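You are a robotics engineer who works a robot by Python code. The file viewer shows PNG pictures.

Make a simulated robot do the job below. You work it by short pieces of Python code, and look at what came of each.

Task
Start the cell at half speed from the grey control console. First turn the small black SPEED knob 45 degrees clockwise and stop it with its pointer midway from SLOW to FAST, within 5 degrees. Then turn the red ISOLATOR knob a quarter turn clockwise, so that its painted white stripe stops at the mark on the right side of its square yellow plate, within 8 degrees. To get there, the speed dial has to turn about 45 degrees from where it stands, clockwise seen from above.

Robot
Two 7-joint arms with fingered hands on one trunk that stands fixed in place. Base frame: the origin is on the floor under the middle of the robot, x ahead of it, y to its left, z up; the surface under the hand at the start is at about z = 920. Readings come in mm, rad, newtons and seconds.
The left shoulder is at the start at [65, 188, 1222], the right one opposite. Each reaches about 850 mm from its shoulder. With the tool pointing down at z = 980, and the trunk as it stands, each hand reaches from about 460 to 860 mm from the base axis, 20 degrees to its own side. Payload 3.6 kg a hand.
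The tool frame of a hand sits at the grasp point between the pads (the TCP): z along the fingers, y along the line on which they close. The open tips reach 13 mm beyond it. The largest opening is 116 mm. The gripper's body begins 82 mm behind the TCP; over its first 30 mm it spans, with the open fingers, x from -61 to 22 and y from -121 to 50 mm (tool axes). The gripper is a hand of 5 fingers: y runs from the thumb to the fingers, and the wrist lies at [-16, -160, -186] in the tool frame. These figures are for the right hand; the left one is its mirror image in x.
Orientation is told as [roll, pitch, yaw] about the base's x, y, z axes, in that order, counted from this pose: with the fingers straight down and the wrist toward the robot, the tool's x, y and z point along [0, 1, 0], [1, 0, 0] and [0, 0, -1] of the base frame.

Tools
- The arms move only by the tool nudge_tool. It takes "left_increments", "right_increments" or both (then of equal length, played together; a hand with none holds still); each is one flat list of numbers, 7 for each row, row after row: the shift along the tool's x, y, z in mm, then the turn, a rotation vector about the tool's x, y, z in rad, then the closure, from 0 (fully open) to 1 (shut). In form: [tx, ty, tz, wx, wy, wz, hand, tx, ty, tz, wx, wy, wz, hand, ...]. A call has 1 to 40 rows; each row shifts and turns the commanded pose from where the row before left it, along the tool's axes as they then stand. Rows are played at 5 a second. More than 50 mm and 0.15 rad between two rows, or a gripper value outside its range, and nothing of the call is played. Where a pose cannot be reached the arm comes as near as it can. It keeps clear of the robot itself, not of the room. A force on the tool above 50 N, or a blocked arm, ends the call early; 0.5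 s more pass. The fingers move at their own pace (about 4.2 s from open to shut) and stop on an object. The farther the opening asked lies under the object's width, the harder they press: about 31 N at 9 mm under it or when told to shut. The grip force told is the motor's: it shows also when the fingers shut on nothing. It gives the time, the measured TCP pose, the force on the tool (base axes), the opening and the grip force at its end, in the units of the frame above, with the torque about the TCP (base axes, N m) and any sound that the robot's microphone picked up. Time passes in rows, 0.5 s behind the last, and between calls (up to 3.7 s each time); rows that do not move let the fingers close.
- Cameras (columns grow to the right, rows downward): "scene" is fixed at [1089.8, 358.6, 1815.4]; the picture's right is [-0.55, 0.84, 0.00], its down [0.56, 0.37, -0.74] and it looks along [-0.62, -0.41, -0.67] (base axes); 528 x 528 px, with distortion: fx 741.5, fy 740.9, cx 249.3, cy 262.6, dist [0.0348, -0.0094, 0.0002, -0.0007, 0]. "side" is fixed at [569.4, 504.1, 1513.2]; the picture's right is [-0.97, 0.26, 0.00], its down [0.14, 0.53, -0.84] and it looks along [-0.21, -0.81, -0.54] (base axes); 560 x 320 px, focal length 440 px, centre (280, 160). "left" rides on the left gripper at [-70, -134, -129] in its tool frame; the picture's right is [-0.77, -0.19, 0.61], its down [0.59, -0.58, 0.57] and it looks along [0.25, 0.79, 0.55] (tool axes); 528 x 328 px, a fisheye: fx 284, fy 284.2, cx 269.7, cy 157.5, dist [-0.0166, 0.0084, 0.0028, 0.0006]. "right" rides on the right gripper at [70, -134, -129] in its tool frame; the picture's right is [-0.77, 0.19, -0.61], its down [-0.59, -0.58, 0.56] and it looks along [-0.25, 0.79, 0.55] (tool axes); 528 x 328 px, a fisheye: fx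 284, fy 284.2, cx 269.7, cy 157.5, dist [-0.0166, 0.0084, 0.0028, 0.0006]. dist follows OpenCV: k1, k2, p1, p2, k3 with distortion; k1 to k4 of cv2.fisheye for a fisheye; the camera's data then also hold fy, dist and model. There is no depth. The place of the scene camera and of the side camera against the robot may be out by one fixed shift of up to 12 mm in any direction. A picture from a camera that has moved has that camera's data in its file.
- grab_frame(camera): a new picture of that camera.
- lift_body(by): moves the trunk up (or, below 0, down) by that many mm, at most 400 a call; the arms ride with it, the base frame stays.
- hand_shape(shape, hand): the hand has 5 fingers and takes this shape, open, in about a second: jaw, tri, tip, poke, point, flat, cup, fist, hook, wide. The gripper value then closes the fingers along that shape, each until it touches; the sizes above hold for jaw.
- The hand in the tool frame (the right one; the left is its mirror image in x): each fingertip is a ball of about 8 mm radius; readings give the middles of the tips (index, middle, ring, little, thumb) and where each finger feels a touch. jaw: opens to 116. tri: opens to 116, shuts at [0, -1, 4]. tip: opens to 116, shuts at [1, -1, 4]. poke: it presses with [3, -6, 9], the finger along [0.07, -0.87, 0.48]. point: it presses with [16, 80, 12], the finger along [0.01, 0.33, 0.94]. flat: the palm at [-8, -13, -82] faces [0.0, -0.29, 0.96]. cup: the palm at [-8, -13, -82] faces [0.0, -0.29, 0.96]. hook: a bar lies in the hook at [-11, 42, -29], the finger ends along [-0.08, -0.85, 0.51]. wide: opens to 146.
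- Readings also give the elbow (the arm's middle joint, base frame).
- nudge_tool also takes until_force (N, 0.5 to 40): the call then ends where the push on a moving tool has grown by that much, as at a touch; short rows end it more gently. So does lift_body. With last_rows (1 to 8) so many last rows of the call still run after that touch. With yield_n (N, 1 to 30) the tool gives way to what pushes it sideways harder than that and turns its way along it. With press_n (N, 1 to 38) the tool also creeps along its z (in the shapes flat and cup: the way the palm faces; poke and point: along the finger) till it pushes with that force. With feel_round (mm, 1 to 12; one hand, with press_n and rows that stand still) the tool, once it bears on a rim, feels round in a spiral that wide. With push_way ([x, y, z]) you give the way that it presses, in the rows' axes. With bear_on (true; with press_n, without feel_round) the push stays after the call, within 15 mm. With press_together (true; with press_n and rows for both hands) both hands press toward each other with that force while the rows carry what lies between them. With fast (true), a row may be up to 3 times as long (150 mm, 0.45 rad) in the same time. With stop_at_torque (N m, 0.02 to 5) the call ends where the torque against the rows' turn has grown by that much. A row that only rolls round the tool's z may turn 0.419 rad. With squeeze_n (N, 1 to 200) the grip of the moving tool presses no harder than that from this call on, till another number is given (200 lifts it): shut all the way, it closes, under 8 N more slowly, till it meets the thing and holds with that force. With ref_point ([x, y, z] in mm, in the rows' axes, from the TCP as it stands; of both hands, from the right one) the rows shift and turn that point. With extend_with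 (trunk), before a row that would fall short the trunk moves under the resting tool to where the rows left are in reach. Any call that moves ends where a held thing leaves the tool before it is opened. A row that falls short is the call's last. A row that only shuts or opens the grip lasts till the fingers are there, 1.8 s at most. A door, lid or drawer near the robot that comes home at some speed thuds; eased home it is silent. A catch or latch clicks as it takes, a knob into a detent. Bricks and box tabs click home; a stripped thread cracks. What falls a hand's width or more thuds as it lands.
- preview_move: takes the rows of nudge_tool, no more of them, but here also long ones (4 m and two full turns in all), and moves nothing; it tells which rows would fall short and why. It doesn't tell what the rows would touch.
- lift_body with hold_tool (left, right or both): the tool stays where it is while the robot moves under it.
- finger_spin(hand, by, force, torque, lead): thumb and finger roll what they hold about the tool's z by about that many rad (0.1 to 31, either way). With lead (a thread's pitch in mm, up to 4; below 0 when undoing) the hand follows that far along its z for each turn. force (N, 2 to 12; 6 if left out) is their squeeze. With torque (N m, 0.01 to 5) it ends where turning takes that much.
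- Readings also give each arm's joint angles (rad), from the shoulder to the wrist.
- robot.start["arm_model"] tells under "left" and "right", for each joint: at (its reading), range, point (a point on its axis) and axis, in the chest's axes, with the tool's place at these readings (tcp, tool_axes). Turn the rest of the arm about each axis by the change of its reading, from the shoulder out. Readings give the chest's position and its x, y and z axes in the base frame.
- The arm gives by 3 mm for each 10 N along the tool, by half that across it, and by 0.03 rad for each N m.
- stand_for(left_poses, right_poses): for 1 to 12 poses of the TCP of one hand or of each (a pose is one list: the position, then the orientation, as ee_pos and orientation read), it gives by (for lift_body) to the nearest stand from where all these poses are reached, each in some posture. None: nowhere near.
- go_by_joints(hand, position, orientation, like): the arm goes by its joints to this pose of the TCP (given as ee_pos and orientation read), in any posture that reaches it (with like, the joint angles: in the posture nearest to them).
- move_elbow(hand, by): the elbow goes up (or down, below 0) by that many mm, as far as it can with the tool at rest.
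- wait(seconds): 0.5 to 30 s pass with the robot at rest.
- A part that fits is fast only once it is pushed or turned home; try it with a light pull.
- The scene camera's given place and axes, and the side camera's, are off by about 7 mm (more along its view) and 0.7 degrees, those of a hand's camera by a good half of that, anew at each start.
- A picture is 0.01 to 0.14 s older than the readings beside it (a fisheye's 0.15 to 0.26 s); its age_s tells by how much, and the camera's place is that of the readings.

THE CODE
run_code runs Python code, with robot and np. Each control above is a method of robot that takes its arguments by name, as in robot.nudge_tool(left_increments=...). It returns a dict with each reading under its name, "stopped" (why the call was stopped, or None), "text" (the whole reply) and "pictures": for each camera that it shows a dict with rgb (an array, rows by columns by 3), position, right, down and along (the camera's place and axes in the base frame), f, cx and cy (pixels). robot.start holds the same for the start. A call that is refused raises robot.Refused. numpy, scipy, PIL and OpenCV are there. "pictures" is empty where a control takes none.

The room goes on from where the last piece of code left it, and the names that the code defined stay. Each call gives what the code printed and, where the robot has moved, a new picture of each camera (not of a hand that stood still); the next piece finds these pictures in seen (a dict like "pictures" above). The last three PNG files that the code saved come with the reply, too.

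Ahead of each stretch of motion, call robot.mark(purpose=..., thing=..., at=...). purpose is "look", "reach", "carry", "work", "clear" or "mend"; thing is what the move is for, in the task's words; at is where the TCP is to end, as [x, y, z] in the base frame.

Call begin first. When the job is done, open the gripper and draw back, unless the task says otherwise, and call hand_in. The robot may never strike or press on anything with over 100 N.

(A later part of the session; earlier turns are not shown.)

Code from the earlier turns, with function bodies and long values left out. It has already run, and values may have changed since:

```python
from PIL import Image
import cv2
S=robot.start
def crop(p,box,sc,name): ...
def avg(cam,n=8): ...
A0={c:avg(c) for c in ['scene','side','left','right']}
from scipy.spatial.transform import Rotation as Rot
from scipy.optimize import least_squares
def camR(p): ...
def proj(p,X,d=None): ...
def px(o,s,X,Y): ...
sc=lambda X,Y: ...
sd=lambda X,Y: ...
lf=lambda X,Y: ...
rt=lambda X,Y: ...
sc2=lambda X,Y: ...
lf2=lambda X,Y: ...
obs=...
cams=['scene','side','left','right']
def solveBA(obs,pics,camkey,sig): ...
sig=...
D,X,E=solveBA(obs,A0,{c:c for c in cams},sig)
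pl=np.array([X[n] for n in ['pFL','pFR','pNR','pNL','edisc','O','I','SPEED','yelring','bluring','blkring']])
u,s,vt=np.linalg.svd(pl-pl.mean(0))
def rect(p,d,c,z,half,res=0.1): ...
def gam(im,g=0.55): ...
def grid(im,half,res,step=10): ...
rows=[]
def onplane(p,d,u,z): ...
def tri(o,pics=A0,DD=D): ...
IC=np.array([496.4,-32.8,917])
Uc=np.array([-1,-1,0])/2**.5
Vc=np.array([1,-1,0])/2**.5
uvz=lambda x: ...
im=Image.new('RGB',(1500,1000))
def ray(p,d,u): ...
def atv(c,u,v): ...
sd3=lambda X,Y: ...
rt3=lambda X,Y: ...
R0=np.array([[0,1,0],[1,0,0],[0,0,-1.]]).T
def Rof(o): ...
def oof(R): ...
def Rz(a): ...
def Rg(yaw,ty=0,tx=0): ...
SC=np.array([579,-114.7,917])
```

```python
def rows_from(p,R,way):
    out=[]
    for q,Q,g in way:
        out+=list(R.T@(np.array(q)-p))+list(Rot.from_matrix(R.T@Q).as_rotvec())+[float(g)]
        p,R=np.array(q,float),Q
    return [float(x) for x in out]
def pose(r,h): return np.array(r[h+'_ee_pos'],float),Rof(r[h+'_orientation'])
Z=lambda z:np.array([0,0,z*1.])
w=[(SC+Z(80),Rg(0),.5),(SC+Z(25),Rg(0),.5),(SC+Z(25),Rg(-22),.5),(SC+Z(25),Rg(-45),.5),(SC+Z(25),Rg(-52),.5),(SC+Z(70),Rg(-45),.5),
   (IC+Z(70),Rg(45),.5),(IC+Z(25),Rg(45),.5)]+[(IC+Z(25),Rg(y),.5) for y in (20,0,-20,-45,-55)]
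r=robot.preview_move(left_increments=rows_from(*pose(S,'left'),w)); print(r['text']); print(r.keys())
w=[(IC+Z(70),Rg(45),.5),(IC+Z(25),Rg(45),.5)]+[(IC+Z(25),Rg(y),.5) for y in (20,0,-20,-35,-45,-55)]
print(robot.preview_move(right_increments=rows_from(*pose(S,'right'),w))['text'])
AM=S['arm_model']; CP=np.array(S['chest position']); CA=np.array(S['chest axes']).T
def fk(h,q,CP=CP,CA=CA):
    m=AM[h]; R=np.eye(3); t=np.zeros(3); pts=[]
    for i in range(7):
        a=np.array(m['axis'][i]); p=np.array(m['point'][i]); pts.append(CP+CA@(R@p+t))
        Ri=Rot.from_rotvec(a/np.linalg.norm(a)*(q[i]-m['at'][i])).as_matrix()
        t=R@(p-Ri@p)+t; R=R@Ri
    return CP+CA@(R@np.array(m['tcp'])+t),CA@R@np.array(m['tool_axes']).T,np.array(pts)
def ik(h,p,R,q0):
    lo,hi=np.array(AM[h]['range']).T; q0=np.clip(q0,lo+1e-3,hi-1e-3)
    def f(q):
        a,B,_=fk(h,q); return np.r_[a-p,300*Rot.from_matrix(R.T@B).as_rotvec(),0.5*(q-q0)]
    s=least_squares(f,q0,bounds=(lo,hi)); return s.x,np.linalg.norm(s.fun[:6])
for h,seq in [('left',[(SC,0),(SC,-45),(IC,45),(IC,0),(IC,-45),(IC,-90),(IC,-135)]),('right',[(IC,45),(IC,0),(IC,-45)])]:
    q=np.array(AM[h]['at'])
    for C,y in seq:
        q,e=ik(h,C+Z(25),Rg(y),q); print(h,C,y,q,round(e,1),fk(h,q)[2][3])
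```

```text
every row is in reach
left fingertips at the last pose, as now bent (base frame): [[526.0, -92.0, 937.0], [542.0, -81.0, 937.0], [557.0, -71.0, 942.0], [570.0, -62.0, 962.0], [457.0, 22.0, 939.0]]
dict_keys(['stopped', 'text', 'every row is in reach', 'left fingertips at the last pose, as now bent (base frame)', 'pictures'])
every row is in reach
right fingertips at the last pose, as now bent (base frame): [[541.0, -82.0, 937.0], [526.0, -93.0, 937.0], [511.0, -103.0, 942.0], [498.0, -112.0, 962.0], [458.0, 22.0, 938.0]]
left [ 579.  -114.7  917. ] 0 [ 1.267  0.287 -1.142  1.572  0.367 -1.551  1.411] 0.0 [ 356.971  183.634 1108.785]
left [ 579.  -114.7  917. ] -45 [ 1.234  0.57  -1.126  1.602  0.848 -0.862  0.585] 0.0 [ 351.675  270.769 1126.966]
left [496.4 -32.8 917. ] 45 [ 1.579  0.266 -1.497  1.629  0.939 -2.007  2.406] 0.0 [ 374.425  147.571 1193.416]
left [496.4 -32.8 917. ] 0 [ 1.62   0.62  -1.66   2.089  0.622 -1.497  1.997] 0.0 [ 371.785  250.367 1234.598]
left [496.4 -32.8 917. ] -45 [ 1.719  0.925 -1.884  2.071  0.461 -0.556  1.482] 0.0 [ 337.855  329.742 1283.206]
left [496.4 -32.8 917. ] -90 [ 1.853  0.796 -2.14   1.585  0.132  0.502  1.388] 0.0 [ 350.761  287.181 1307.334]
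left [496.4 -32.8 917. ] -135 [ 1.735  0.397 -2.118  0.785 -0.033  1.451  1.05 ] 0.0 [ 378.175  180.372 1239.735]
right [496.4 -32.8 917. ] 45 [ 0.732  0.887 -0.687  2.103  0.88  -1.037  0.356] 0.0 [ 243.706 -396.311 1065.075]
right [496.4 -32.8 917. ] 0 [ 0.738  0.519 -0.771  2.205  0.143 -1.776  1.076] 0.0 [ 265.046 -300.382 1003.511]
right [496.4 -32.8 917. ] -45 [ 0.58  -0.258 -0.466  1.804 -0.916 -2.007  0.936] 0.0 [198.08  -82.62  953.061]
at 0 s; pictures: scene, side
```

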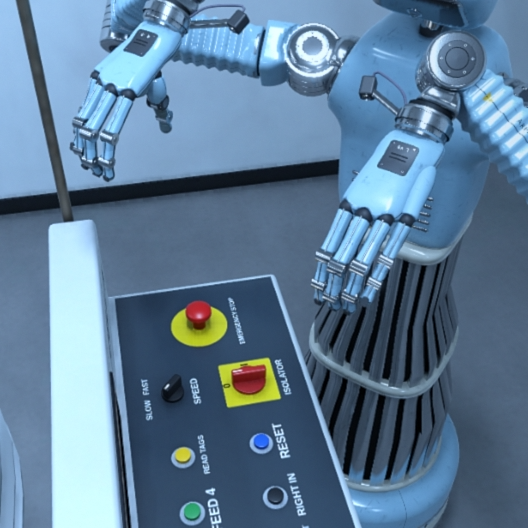

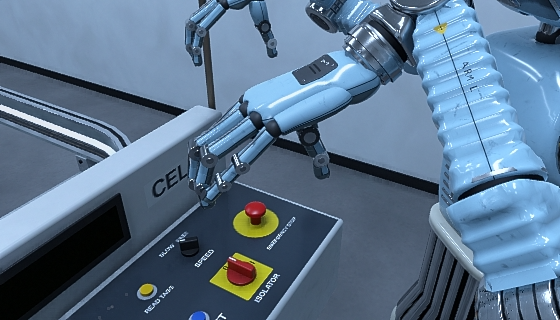

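```python
def ease(t): return t*t*(3-2*t)
def bez(P,t):
    P=[np.array(p,float) for p in P]
    while len(P)>1: P=[a*(1-t)+b*t for a,b in zip(P[:-1],P[1:])]
    return P[0]
def path(P,Ra,Rb,ga,gb,n):
    w=Rot.from_matrix(Ra.T@Rb).as_rotvec()
    return [(bez(P,ease(i/n)),Ra@Rot.from_rotvec(w*ease(i/n)).as_matrix(),ga+(gb-ga)*i/n) for i in range(1,n+1)]
cmd=list(pose(S,'left'))
def go(way,**k):
    global cmd,last
    last=robot.nudge_tool(left_increments=rows_from(cmd[0],cmd[1],way),**k)
    cmd=[np.array(way[-1][0]),way[-1][1]]
    print(last['text']); return last
tgt=SC+Z(70)
w=path([cmd[0],tgt+[-8,15,110],tgt],cmd[1],Rg(0),0,.52,16)
print(np.linalg.norm(np.array(rows_from(*cmd,w)).reshape(-1,7)[:,:3],axis=1))
pv=robot.preview_move(left_increments=rows_from(*cmd,w)); print(pv['text'])
if 'every row is in reach' in pv['text']:
    robot.mark(purpose='reach',thing='small black SPEED knob',at=[float(x) for x in tgt])
    go(w)
```

```text
[ 5.712 15.886 23.937 29.706 33.22  34.66  34.321 32.577 29.831 26.47  22.812 19.057 15.26  11.342  7.147  2.506]
every row is in reach
left fingertips at the last pose, as now bent (base frame): [[645.0, -124.0, 982.0], [645.0, -105.0, 982.0], [645.0, -87.0, 987.0], [645.0, -71.0, 1007.0], [512.0, -115.0, 983.0]]
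time: 3.7
left_ee_pos: [578.2, -114.4, 985.8]
left_orientation: [-0.001, -0.002, 0.0]
left_force: [-0.2, 0.0, -0.6]
left_moment: [0.03, -0.05, 0.01]
left_grip_width: 54.7
left_grip_force: 0.1
left_shape: jaw
left_fingertips: [[-8.2, 33.2, 4.8], [9.6, 35.2, 4.9], [27.0, 37.4, -1.0], [43.8, 39.0, -15.1], [0.3, -33.9, 6.3]]
left_joint angles: [1.499, 0.377, -1.288, 1.616, 0.609, -1.522, 1.557]
left_elbow: [377.9, 190.5, 1184.8]
right_ee_pos: [455.9, -246.6, 1239.3]
right_orientation: [0.001, 0.0, 0.003]
right_force: [0.3, 0.5, 1.1]
right_moment: [-0.02, 0.0, -0.01]
right_grip_width: 116.2
right_grip_force: 0.0
right_shape: jaw
right_fingertips: [[9.8, 66.3, 4.9], [-9.9, 66.5, 4.9], [-28.1, 66.1, -0.7], [-44.8, 66.3, -20.2], [0.2, -67.3, 4.3]]
right_joint angles: [1.07, 1.452, -0.113, 2.208, 1.393, -1.726, 0.916]
right_elbow: [190.5, -469.7, 1254.1]
left joints allow a turn about the tool's z of: [0.873, -0.873]
trunk travel left (down, up): [-401.0, 361.0]
chest position: [24.1, -0.3, 1208.2]
chest axes: [[0.9969, 0.0, -0.079], [0.0, 1.0, 0.0003], [0.079, -0.0003, 0.9969]]
at 4 s; pictures: scene, left, side
```

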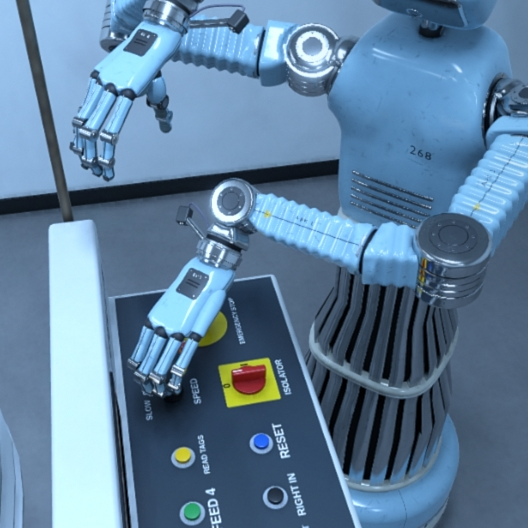

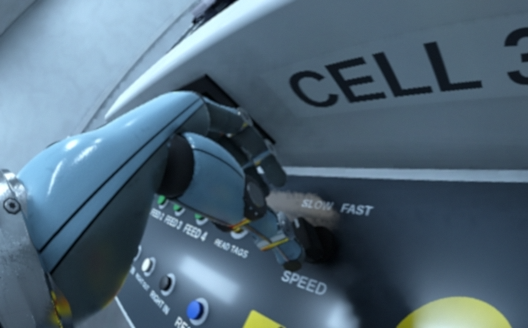

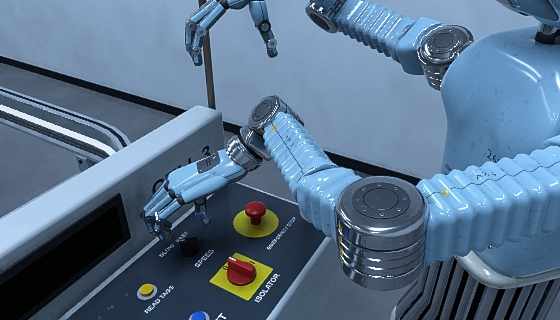

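```python
A1={c:avg(c) for c in cams}
def tips(r,h='left'):
    p,R=pose(r,h); return p+np.array(r[h+'_fingertips'])@R.T
def barpts(C,ang,L,W,z=30):
    return np.array([C+Rz(ang)@np.array([a*L/2,b*W/2,z]) for a,b in [(1,1),(1,-1),(-1,-1),(-1,1)]])
def over(p,d,centre,half,s,pts=(),polys=(),balls=(),g=.6):
    u=np.round(proj(p,centre,d)[0]).astype(int); o=u-half
    im=np.array(Image.fromarray(gam(p['rgb'],g)).crop((o[0],o[1],o[0]+2*half,o[1]+2*half)).resize((2*half*s,2*half*s),Image.BICUBIC))
    T=lambda x:np.round((proj(p,x,d)-o)*s).astype(np.int32)
    for x in pts: cv2.drawMarker(im,tuple(int(a) for a in T(x)[0]),(255,0,255),cv2.MARKER_CROSS,12,1)
    for x in polys: cv2.polylines(im,[T(x)],True,(0,255,0),1)
    for x in balls:
        v=x-p['position']; v/=np.linalg.norm(v); a=np.cross(v,[0,0,1]); a/=np.linalg.norm(a); b=np.cross(v,a)
        cv2.polylines(im,[T([x+8*(a*np.cos(t)+b*np.sin(t)) for t in np.linspace(0,6.28,24)])],True,(255,255,0),1)
    print('origin',o,'scale',s); return im
kw=dict(pts=list(X.values()),polys=[barpts(SC,0,32,11)],balls=tips(last))
Image.fromarray(over(A1['left'],D['left'],SC+Z(50),100,6,**kw)).save('a.png')
Image.fromarray(np.hstack([over(A1[c],D[c],SC+Z(50),45,9,**kw) for c in ['side','scene']])).save('b.png')
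Image.fromarray(over(A1['right'],D['right'],SC+Z(50),70,8,**kw)).save('c.png')
```

```text
origin [192 123] scale 6
origin [142 186] scale 9
origin [125 328] scale 9
origin [ 48 113] scale 8
at 4 s; pictures: a.png, b.png, c.png
```

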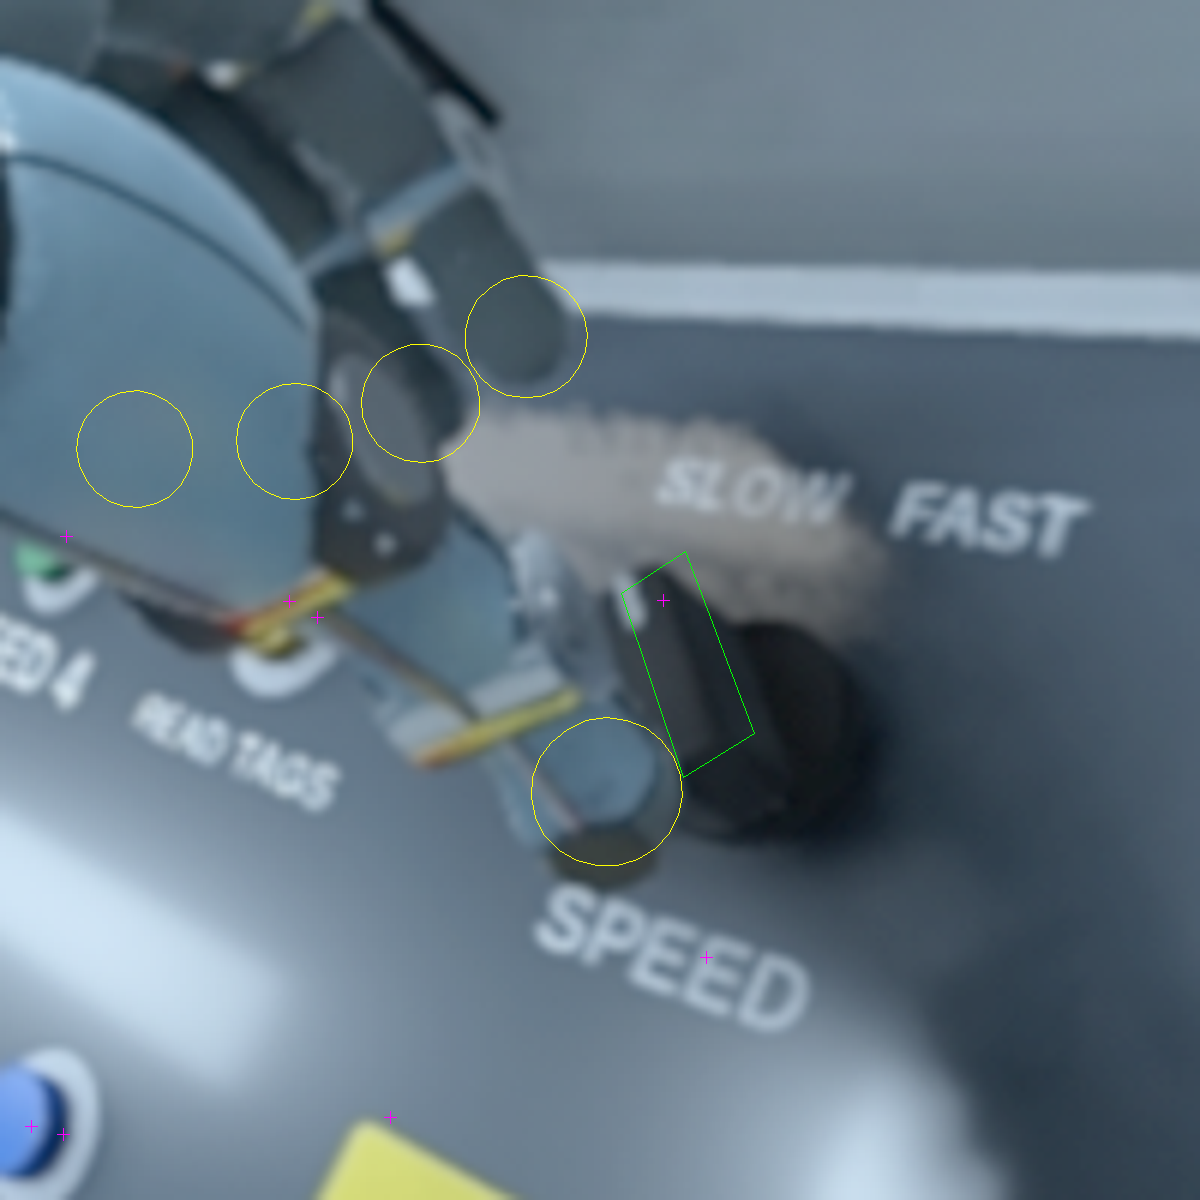

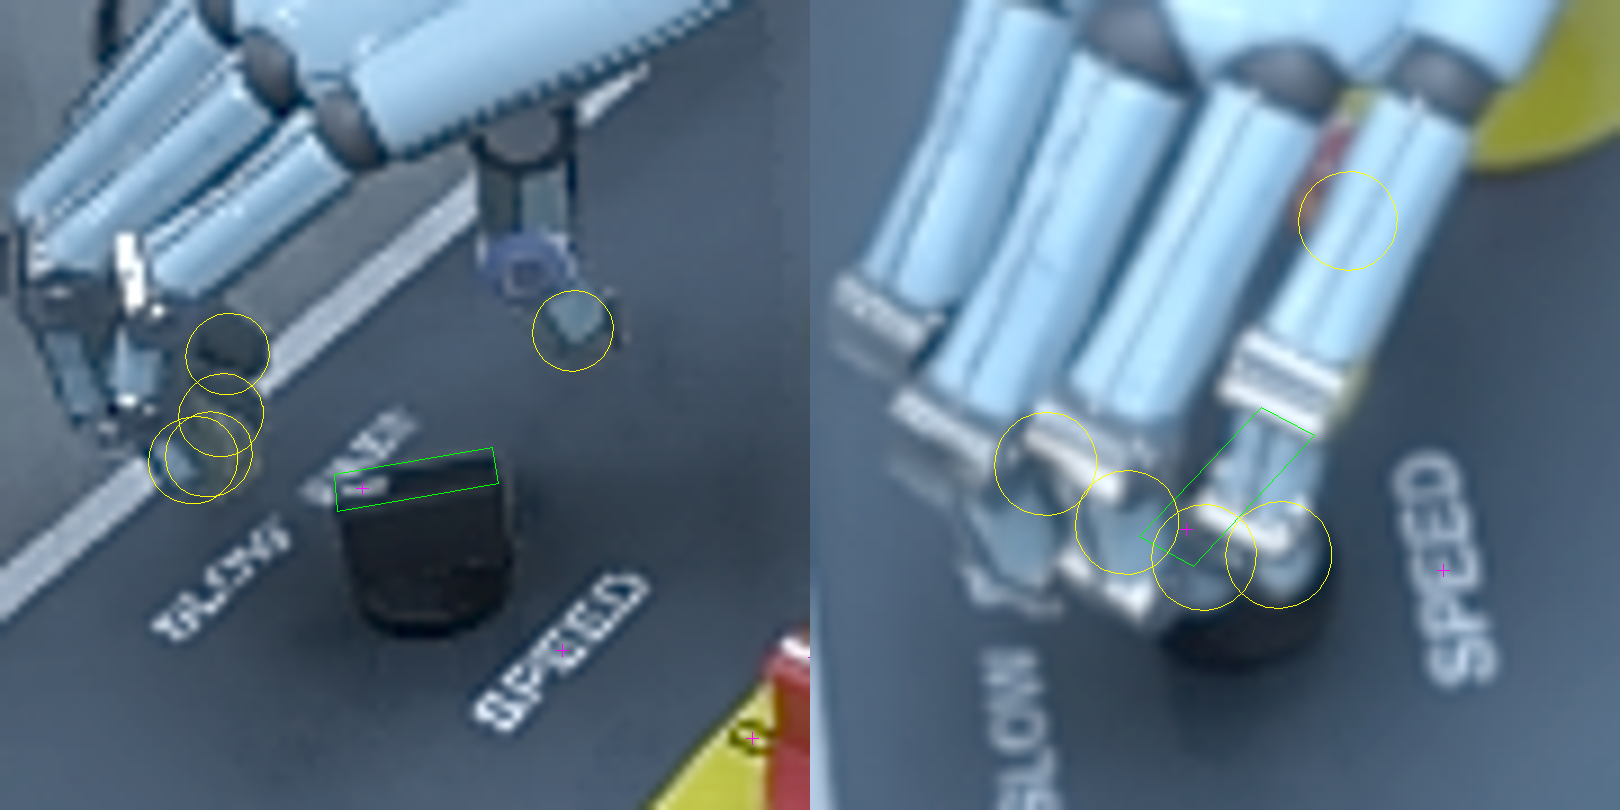

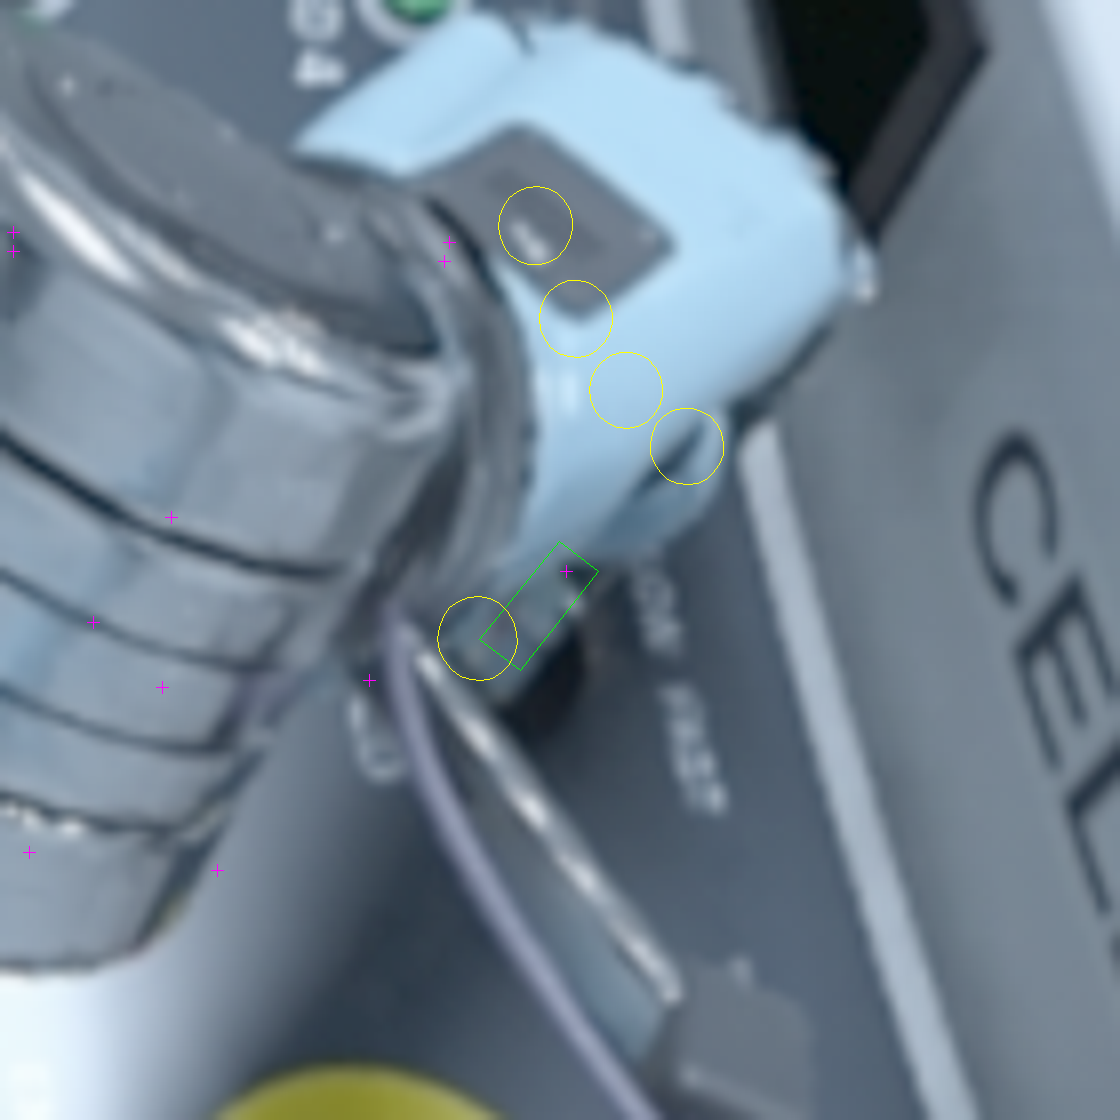

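```python
l1=lambda X,Y:px((192,123),6,X,Y); s1=lambda X,Y:px((142,186),9,X,Y)
obs['sstripe']['left1']=l1(630,601); obs['pFL']['left1']=l1(362,1116); obs['SPEED']['left1']=l1(671,959)
obs['dispTR']=dict(side=sd3(358,369),right=rt3(1026,357),left=lf2(790,189))
pics=dict(A0); pics['left1']=A1['left']; camkey={c:c for c in cams}; camkey['left1']='left'
T1=tips(last)
known=[('left1',T1[0],l1(522,332),1.2),('left1',T1[4],l1(608,795),1.5),('side',T1[4],s1(577,322),1.0)]
flat=['pFL','pFR','pNR','pNL','O','I','yelring','bluring','blkring','edisc','SPEED']
def solve2():
    names=list(obs); ck=list(sig)
    def un(v): return {c:v[6*i:6*i+6] for i,c in enumerate(ck)},{n:v[6*len(ck)+3*i:6*len(ck)+3*i+3] for i,n in enumerate(names)}
    def res(v):
        D,X=un(v); r=[]
        for n in names:
            for c,u in obs[n].items(): r+=list((proj(pics[c],X[n],D[camkey[c]])[0]-u)/(0.35 if c in cams else .6))
        for c,x,u,s in known: r+=list((proj(pics[c],x,D[camkey[c]])[0]-u)/s)
        for c in ck: r+=list(D[c]/sig[c])
        z=np.array([X[n][2] for n in flat]); r+=list((z-z.mean())/1.)
        return np.array(r)
    v0=np.r_[np.zeros(6*len(ck)),np.concatenate([X.get(n,[600,-100,1000.]) for n in names])]
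    s=least_squares(res,v0,x_scale='jac'); D2,X2=un(s.x)
    C=np.linalg.inv(s.jac.T@s.jac); _,E=un(np.sqrt(np.diag(C)))
    return D2,X2,E
D,X,E=solve2()
for c in D: print(c,D[c][:3],np.degrees(D[c][3:]))
for n in X: print(n,X[n],E[n],np.array([np.linalg.norm(proj(pics[c],X[n],D[camkey[c]])[0]-u) for c,u in obs[n].items()]))
for c,x,u,s in known: print(proj(pics[c],x,D[camkey[c]])[0]-u)
IC2=np.mean([X[n] for n in ['pFL','pFR','pNR','pNL']],0); SC2=X['sstripe']-[10.5,0,30]; print(IC2,SC2)
ims=[grid(gam(rect(pics[c],D[camkey[c]],SC2,SC2[2]+30,30,0.12),.45),30,.12) for c in ['scene','side','left1']]
Image.fromarray(np.hstack(ims)).save('a.png')
```

```text
scene [ 0.672  7.294 10.203] [-0.186 -0.045 -0.118]
side [ 0.818  7.107 10.023] [ 0.064 -0.16  -0.242]
left [-0.554  0.48   1.072] [ 0.073 -0.331 -0.128]
right [-0.84  -1.164  2.976] [ 0.068 -0.094  0.126]
pFL [554.155 -30.918 921.468] [1.057 0.939 1.159] [0.177 0.476 0.288 0.042 0.169]
pFR [496.991 -88.259 921.197] [1.052 0.924 1.274] [0.182 0.245 0.234 0.096]
pNR [439.691 -31.615 920.679] [1.064 0.96  1.283] [0.217 0.154 0.113 0.226]
pNL [497.029  25.879 921.17 ] [1.1   0.978 1.247] [0.234 0.094 0.236 0.118]
yel [655.765 -33.829 928.969] [1.142 1.002 1.272] [0.073 0.171 0.248 0.231]
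blu [577.74   43.192 928.82 ] [1.134 1.005 1.242] [0.168 0.101 0.381 0.208]
yelring [655.918 -34.116 921.343] [1.147 1.009 1.251] [0.052 0.055 0.122 0.028]
bluring [578.173  43.129 921.257] [1.169 1.02  1.256] [0.126 0.043 0.16 ]
edisc [ 444.147 -162.204  920.062] [1.099 0.971 1.366] [0.256 0.125 0.17 ]
etop [ 444.297 -161.727  953.883] [1.078 0.945 1.4  ] [0.084 0.138 0.067]
sstripe [ 589.457 -111.864  950.919] [1.058 0.833 1.181] [0.313 0.175 0.204 0.071 0.221]
istripe [509.281 -43.34  950.967] [1.042 0.905 1.232] [0.27  0.238 0.23  0.255]
O [521.558 -54.647 920.893] [1.079 0.955 1.268] [0.073 0.197 0.137]
I [473.419 -55.564 921.283] [1.054 0.937 1.27 ] [0.098 0.085 0.114 0.06 ]
SPEED [554.976 -88.002 920.612] [1.042 0.87  1.202] [0.104 0.185 0.14  0.423 0.335]
g4 [715.292  26.034 929.056] [1.293 1.153 1.441] [0.143 0.216]
blkring [637.798 103.129 922.022] [1.303 1.148 1.308] [0.148 0.228]
dispTR [ 676.624 -124.705 1063.783] [1.254 0.991 1.267] [0.315 0.243 0.456]
[0.715 0.204]
[-0.586 -0.382]
[-0.344  1.387]
[496.967 -31.228 921.128] [ 578.957 -111.864  920.919]
at 4 s; pictures: a.png
```

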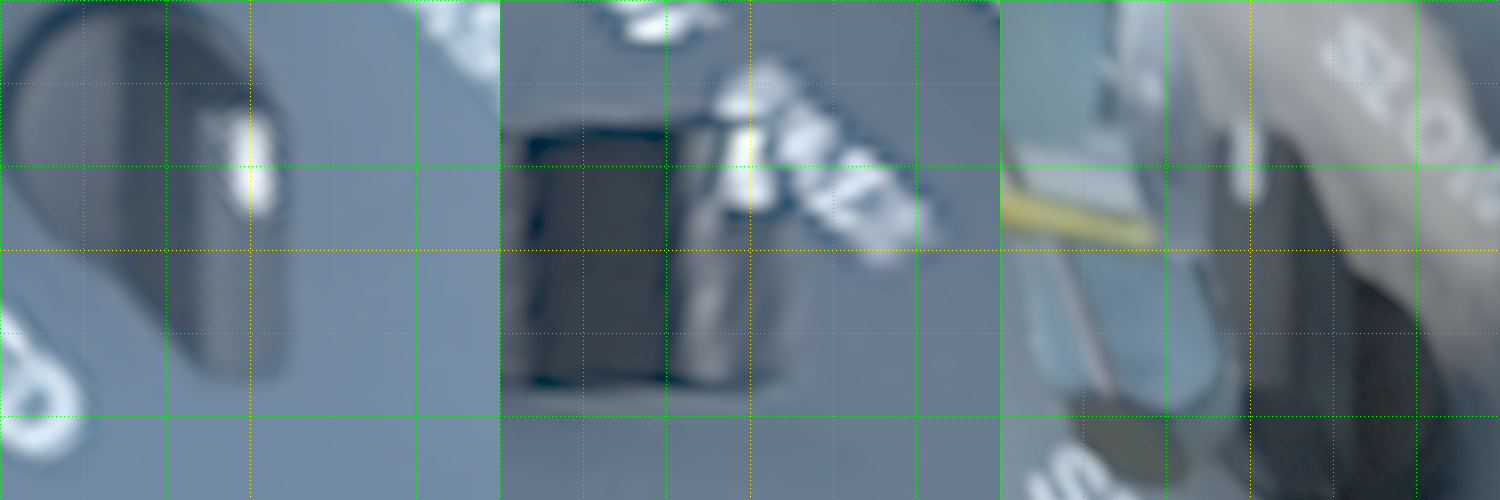

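```python
SC=np.array([578.9,-112.0,920.7]); IC=np.array([497,-31.2,920.7])
def cr(p,box,s,g=.6):
    im=Image.fromarray(gam(p['rgb'],g)).crop(box); return im.resize((im.width*s,im.height*s),Image.LANCZOS)
cr(A1['left'],(200,160,330,290),8).save('a.png')
im=Image.new('RGB',(1800,900))
im.paste(cr(A1['side'],(180,190,220,250),15),(0,0)); im.paste(cr(A0['side'],(295,122,335,182),15),(600,0)); im.paste(cr(A0['scene'],(140,78,180,138),15),(1200,0)); im.save('b.png')
# side view laid on the vertical plane through the thumb
def rectv(p,d,c,ax,half,res):
    n=int(2*half/res); g=(np.arange(n)+.5)*res-half
    a,b=np.meshgrid(g,-g); W=c+a.reshape(-1,1)*np.array(ax)+b.reshape(-1,1)*np.array([0,0,1.])
    u=proj(p,W,d)-.5
    return cv2.remap(p['rgb'],u[:,0].reshape(n,n).astype(np.float32),u[:,1].reshape(n,n).astype(np.float32),cv2.INTER_CUBIC)
Image.fromarray(grid(gam(rectv(A1['side'],D['side'],pose(last,'left')[0],[-1,0,0],70,.14)),70,.14)).save('c.png')
```

```text
at 4 s; pictures: a.png, b.png, c.png
```

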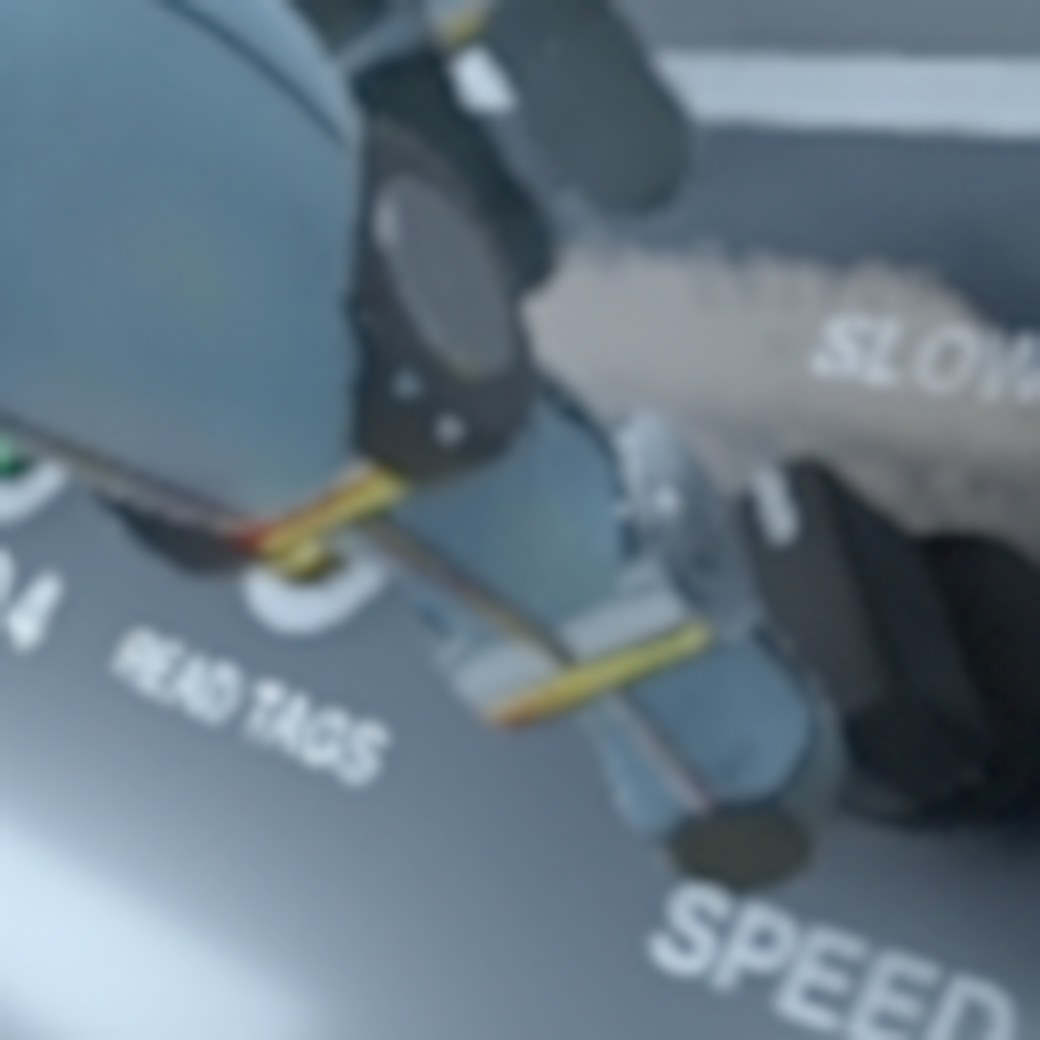

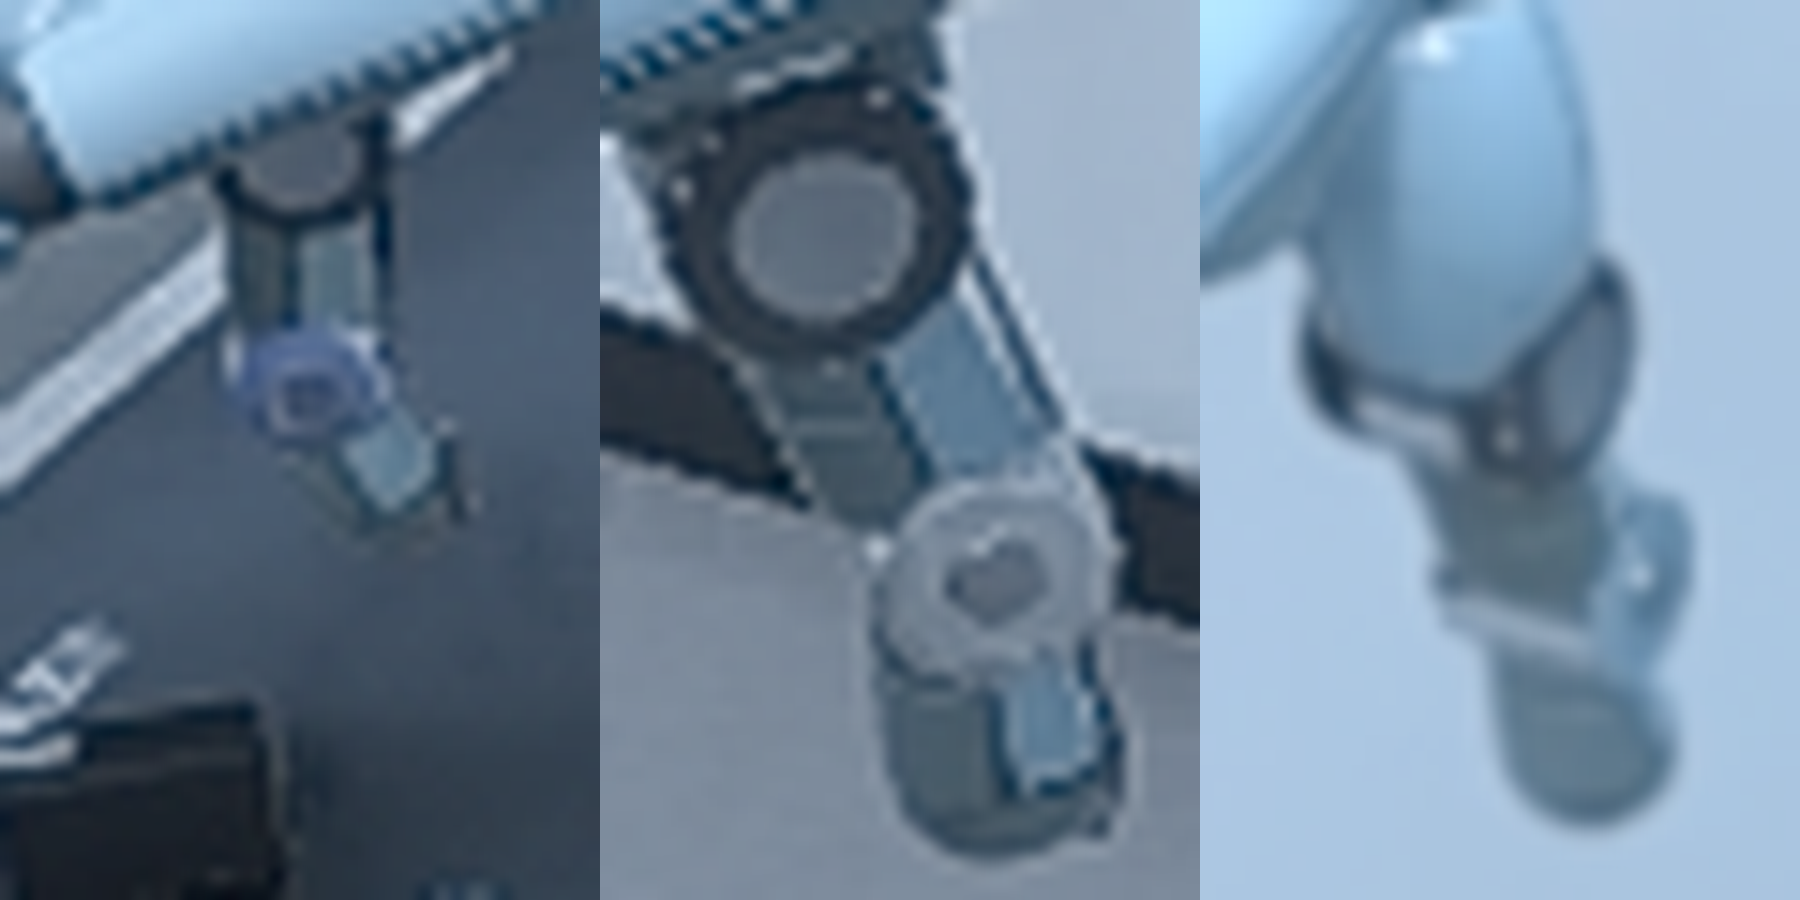

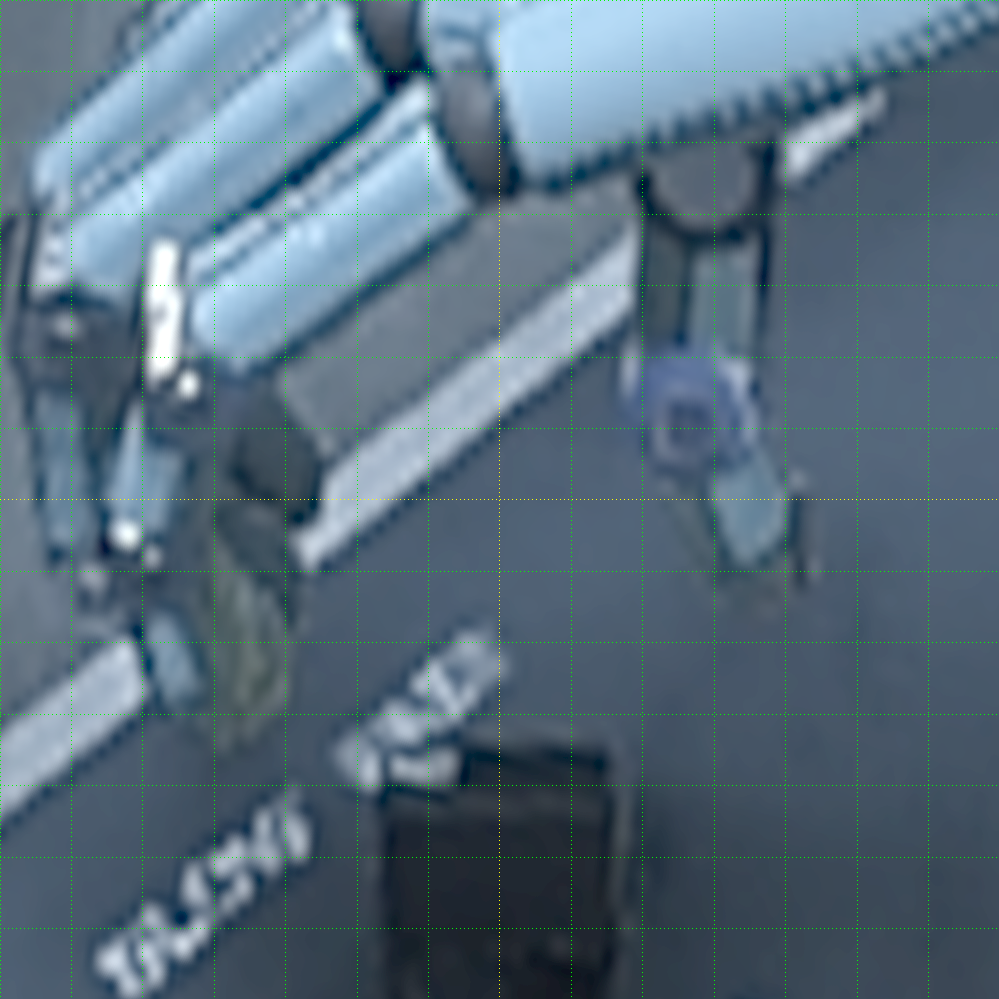

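```python
tgt=np.array([579.5,-112.7,946.5])
robot.mark(purpose='reach',thing='small black SPEED knob',at=[float(x) for x in tgt])
w=path([cmd[0],tgt+Z(20),tgt],cmd[1],Rg(0),.52,.52,6)
w+=[(tgt,Rg(0),g) for g in (.57,.62,.67,.72,.77,.82,.82)]
r=go(w,squeeze_n=14)
A2={c:avg(c) for c in cams}
kw=dict(polys=[barpts(SC,0,32,11)],balls=tips(last))
Image.fromarray(over(A2['left'],D['left'],SC+Z(30),70,8,**kw)).save('a.png')
Image.fromarray(np.hstack([over(A2[c],D[c],SC+Z(30),40,10,**kw) for c in ['side','scene']])).save('b.png')
```

```text
time: 8.1
left_ee_pos: [578.6, -113.5, 946.6]
left_orientation: [-0.001, -0.003, -0.001]
left_force: [-2.7, 0.4, -0.3]
left_mean force: [-1.21, -0.02, -0.19]
left_moment: [-0.01, -0.1, -0.04]
left_grip_width: 26.7
left_grip_force: 13.8
left_shape: jaw
left_fingertips: [[-9.2, 22.4, 3.0], [10.9, 22.9, 4.3], [27.1, 17.9, -0.7], [44.0, 20.0, -17.2], [-0.3, -23.9, 3.6]]
left_touch: [[-4.6, 17.8, 3.8], [6.9, 18.6, 3.8], -, -, [-1.2, -16.1, -4.8]]
left_joint angles: [1.443, 0.358, -1.346, 1.59, 0.543, -1.468, 1.595]
left_elbow: [373.2, 187.3, 1163.4]
right_ee_pos: [456.1, -246.7, 1238.4]
right_orientation: [0.001, 0.0, 0.003]
right_force: [-0.2, -0.5, -0.4]
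right_mean force: [-0.11, -0.08, 0.11]
right_moment: [0.0, 0.01, -0.01]
right_grip_width: 116.2
right_grip_force: 0.0
right_shape: jaw
right_fingertips: [[9.8, 66.3, 4.9], [-9.9, 66.5, 4.9], [-28.1, 66.1, -0.7], [-44.8, 66.3, -20.2], [0.2, -67.3, 4.3]]
right_joint angles: [1.07, 1.45, -0.112, 2.21, 1.393, -1.726, 0.916]
right_elbow: [190.5, -469.7, 1254.1]
left joints allow a turn about the tool's z of: [0.873, -0.873]
trunk travel left (down, up): [-401.0, 361.0]
chest position: [23.6, -0.4, 1208.6]
chest axes: [[0.9969, -0.0001, -0.0784], [0.0001, 1.0, 0.0004], [0.0784, -0.0004, 0.9969]]
origin [198 138] scale 8
origin [148 199] scale 10
origin [131 342] scale 10
at 8 s; pictures: scene, left, side, a.png, b.png
```

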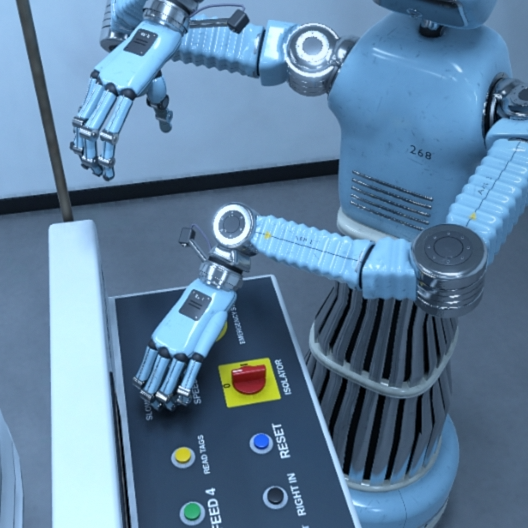

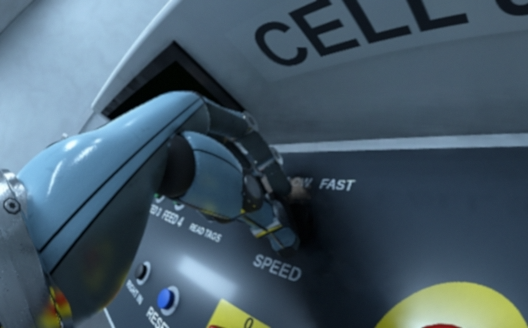

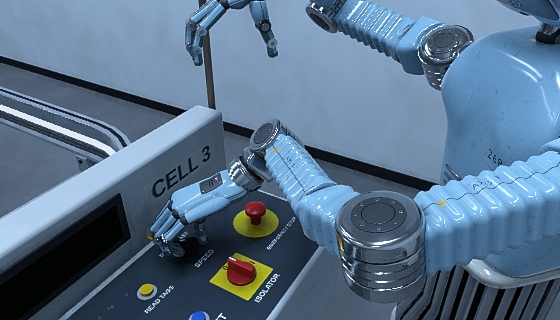

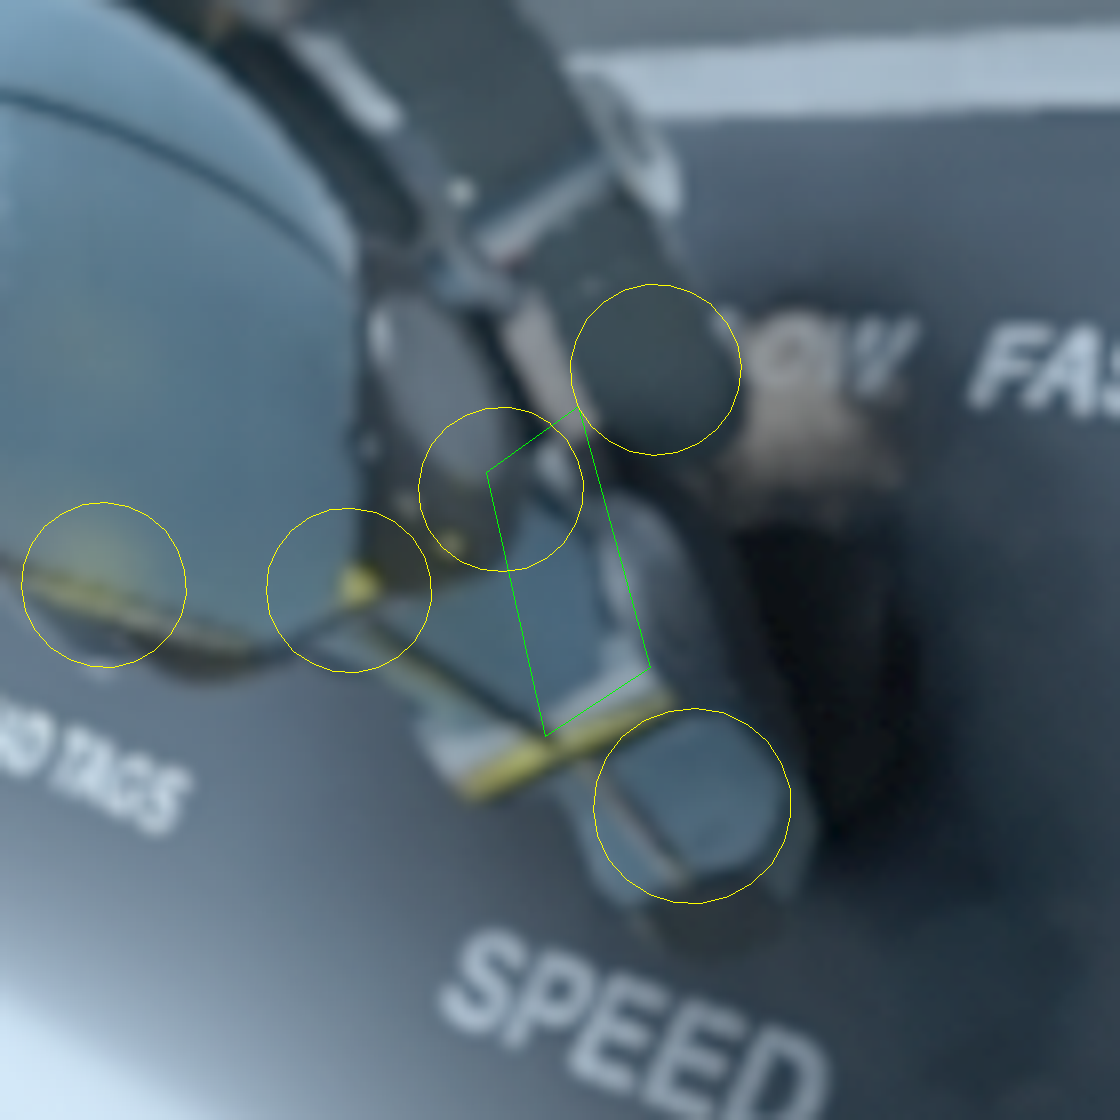

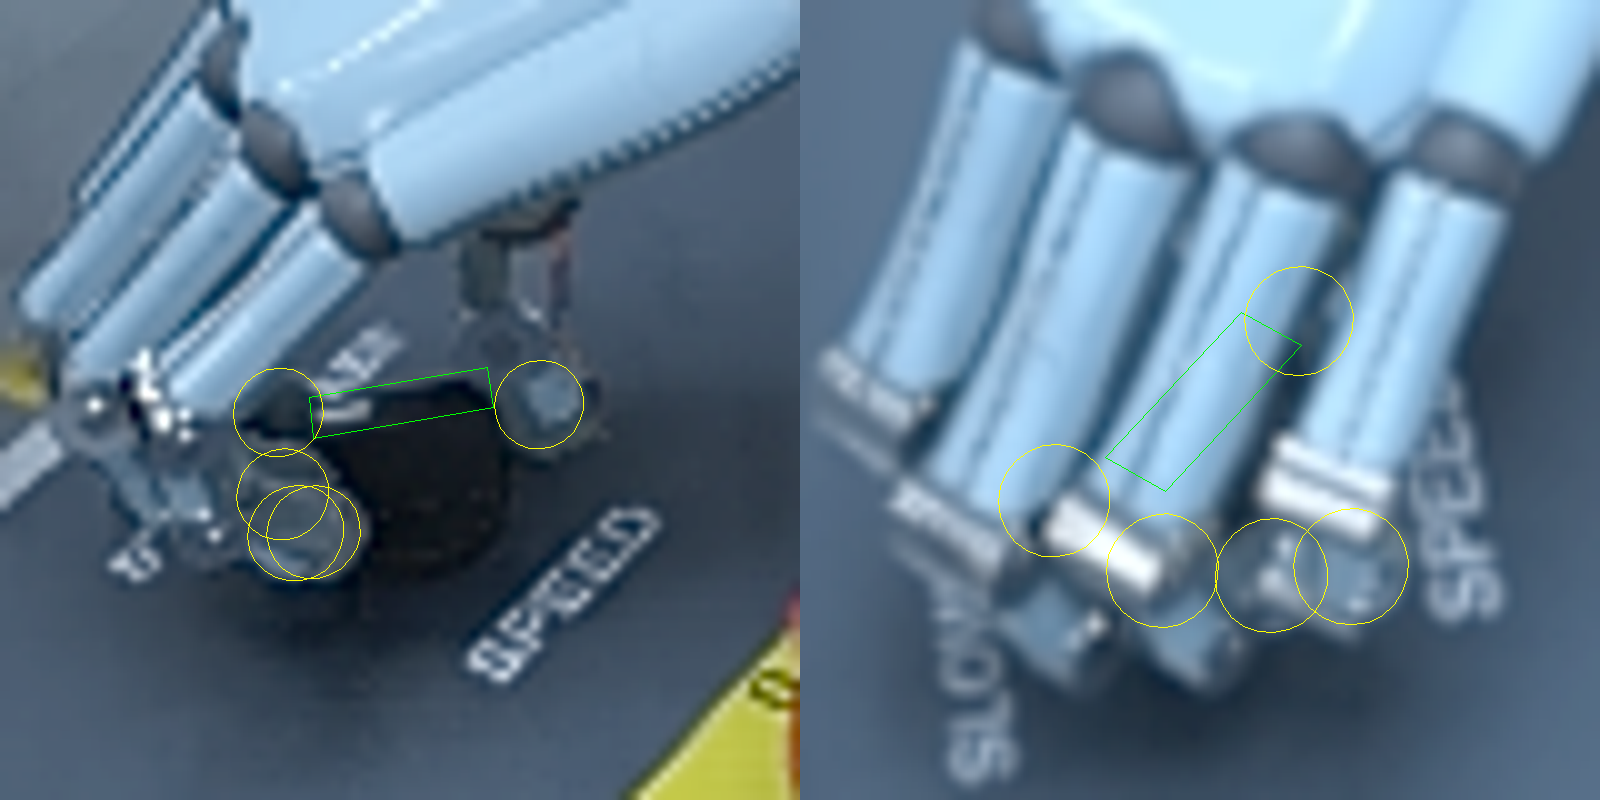

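```python
def turn(piv,y0,y1,g,n):
    c=cmd[0]+cmd[1]@np.array(piv)
    return [(c-Rg(y0+(y1-y0)*ease(i/n))@np.array(piv),Rg(y0+(y1-y0)*ease(i/n)),g) for i in range(1,n+1)]
w=turn([1.2,.7,0],0,-45.5,.82,11)
robot.mark(purpose='work',thing='small black SPEED knob',at=[float(x) for x in w[-1][0]])
r=go(w,stop_at_torque=0.6)
A3={c:avg(c) for c in cams}
kw=dict(polys=[barpts(SC,-45,32,11)],g=.45)
Image.fromarray(over(A3['left'],D['left'],SC+Z(30),60,8,**kw)).save('a.png')
Image.fromarray(np.hstack([over(A3[c],D[c],SC+Z(30),30,10,**kw) for c in ['side','scene','right']])).save('b.png')
```

```text
time: 10.7
left_ee_pos: [576.7, -111.8, 946.4]
left_orientation: [-0.001, 0.003, -0.795]
left_force: [-5.1, 3.3, -0.5]
left_moment: [-0.06, -0.04, 0.02]
left_grip_width: 24.7
left_grip_force: 13.3
left_shape: jaw
left_fingertips: [[-9.4, 16.4, 4.9], [8.8, 25.3, 3.7], [27.1, 17.9, -0.7], [44.0, 20.0, -17.2], [-0.2, -22.1, 4.0]]
left_touch: [[-2.7, 15.1, 3.7], [9.6, 18.9, 4.1], -, -, [-1.0, -13.9, -4.0]]
left_joint angles: [1.463, 0.653, -1.438, 1.621, 0.911, -0.667, 0.805]
left_elbow: [366.5, 271.1, 1196.8]
right_ee_pos: [456.0, -246.3, 1238.6]
right_orientation: [0.001, 0.0, 0.003]
right_force: [-0.9, -1.3, -0.3]
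right_moment: [-0.02, 0.03, -0.01]
right_grip_width: 116.2
right_grip_force: 0.0
right_shape: jaw
right_fingertips: [[9.8, 66.3, 4.9], [-9.9, 66.5, 4.9], [-28.1, 66.1, -0.7], [-44.8, 66.3, -20.2], [0.2, -67.3, 4.3]]
right_joint angles: [1.066, 1.452, -0.112, 2.21, 1.393, -1.724, 0.916]
right_elbow: [193.6, -468.9, 1254.8]
left joints allow a turn about the tool's z of: [0.175, -1.745]
trunk travel left (down, up): [-401.0, 361.0]
chest position: [23.5, -0.0, 1209.0]
chest axes: [[0.997, 0.0004, -0.078], [-0.0004, 1.0, 0.0], [0.078, 0.0, 0.997]]
origin [207 146] scale 8
origin [158 209] scale 10
origin [141 352] scale 10
origin [ 87 159] scale 10
at 11 s; pictures: scene, left, side, a.png, b.png
```

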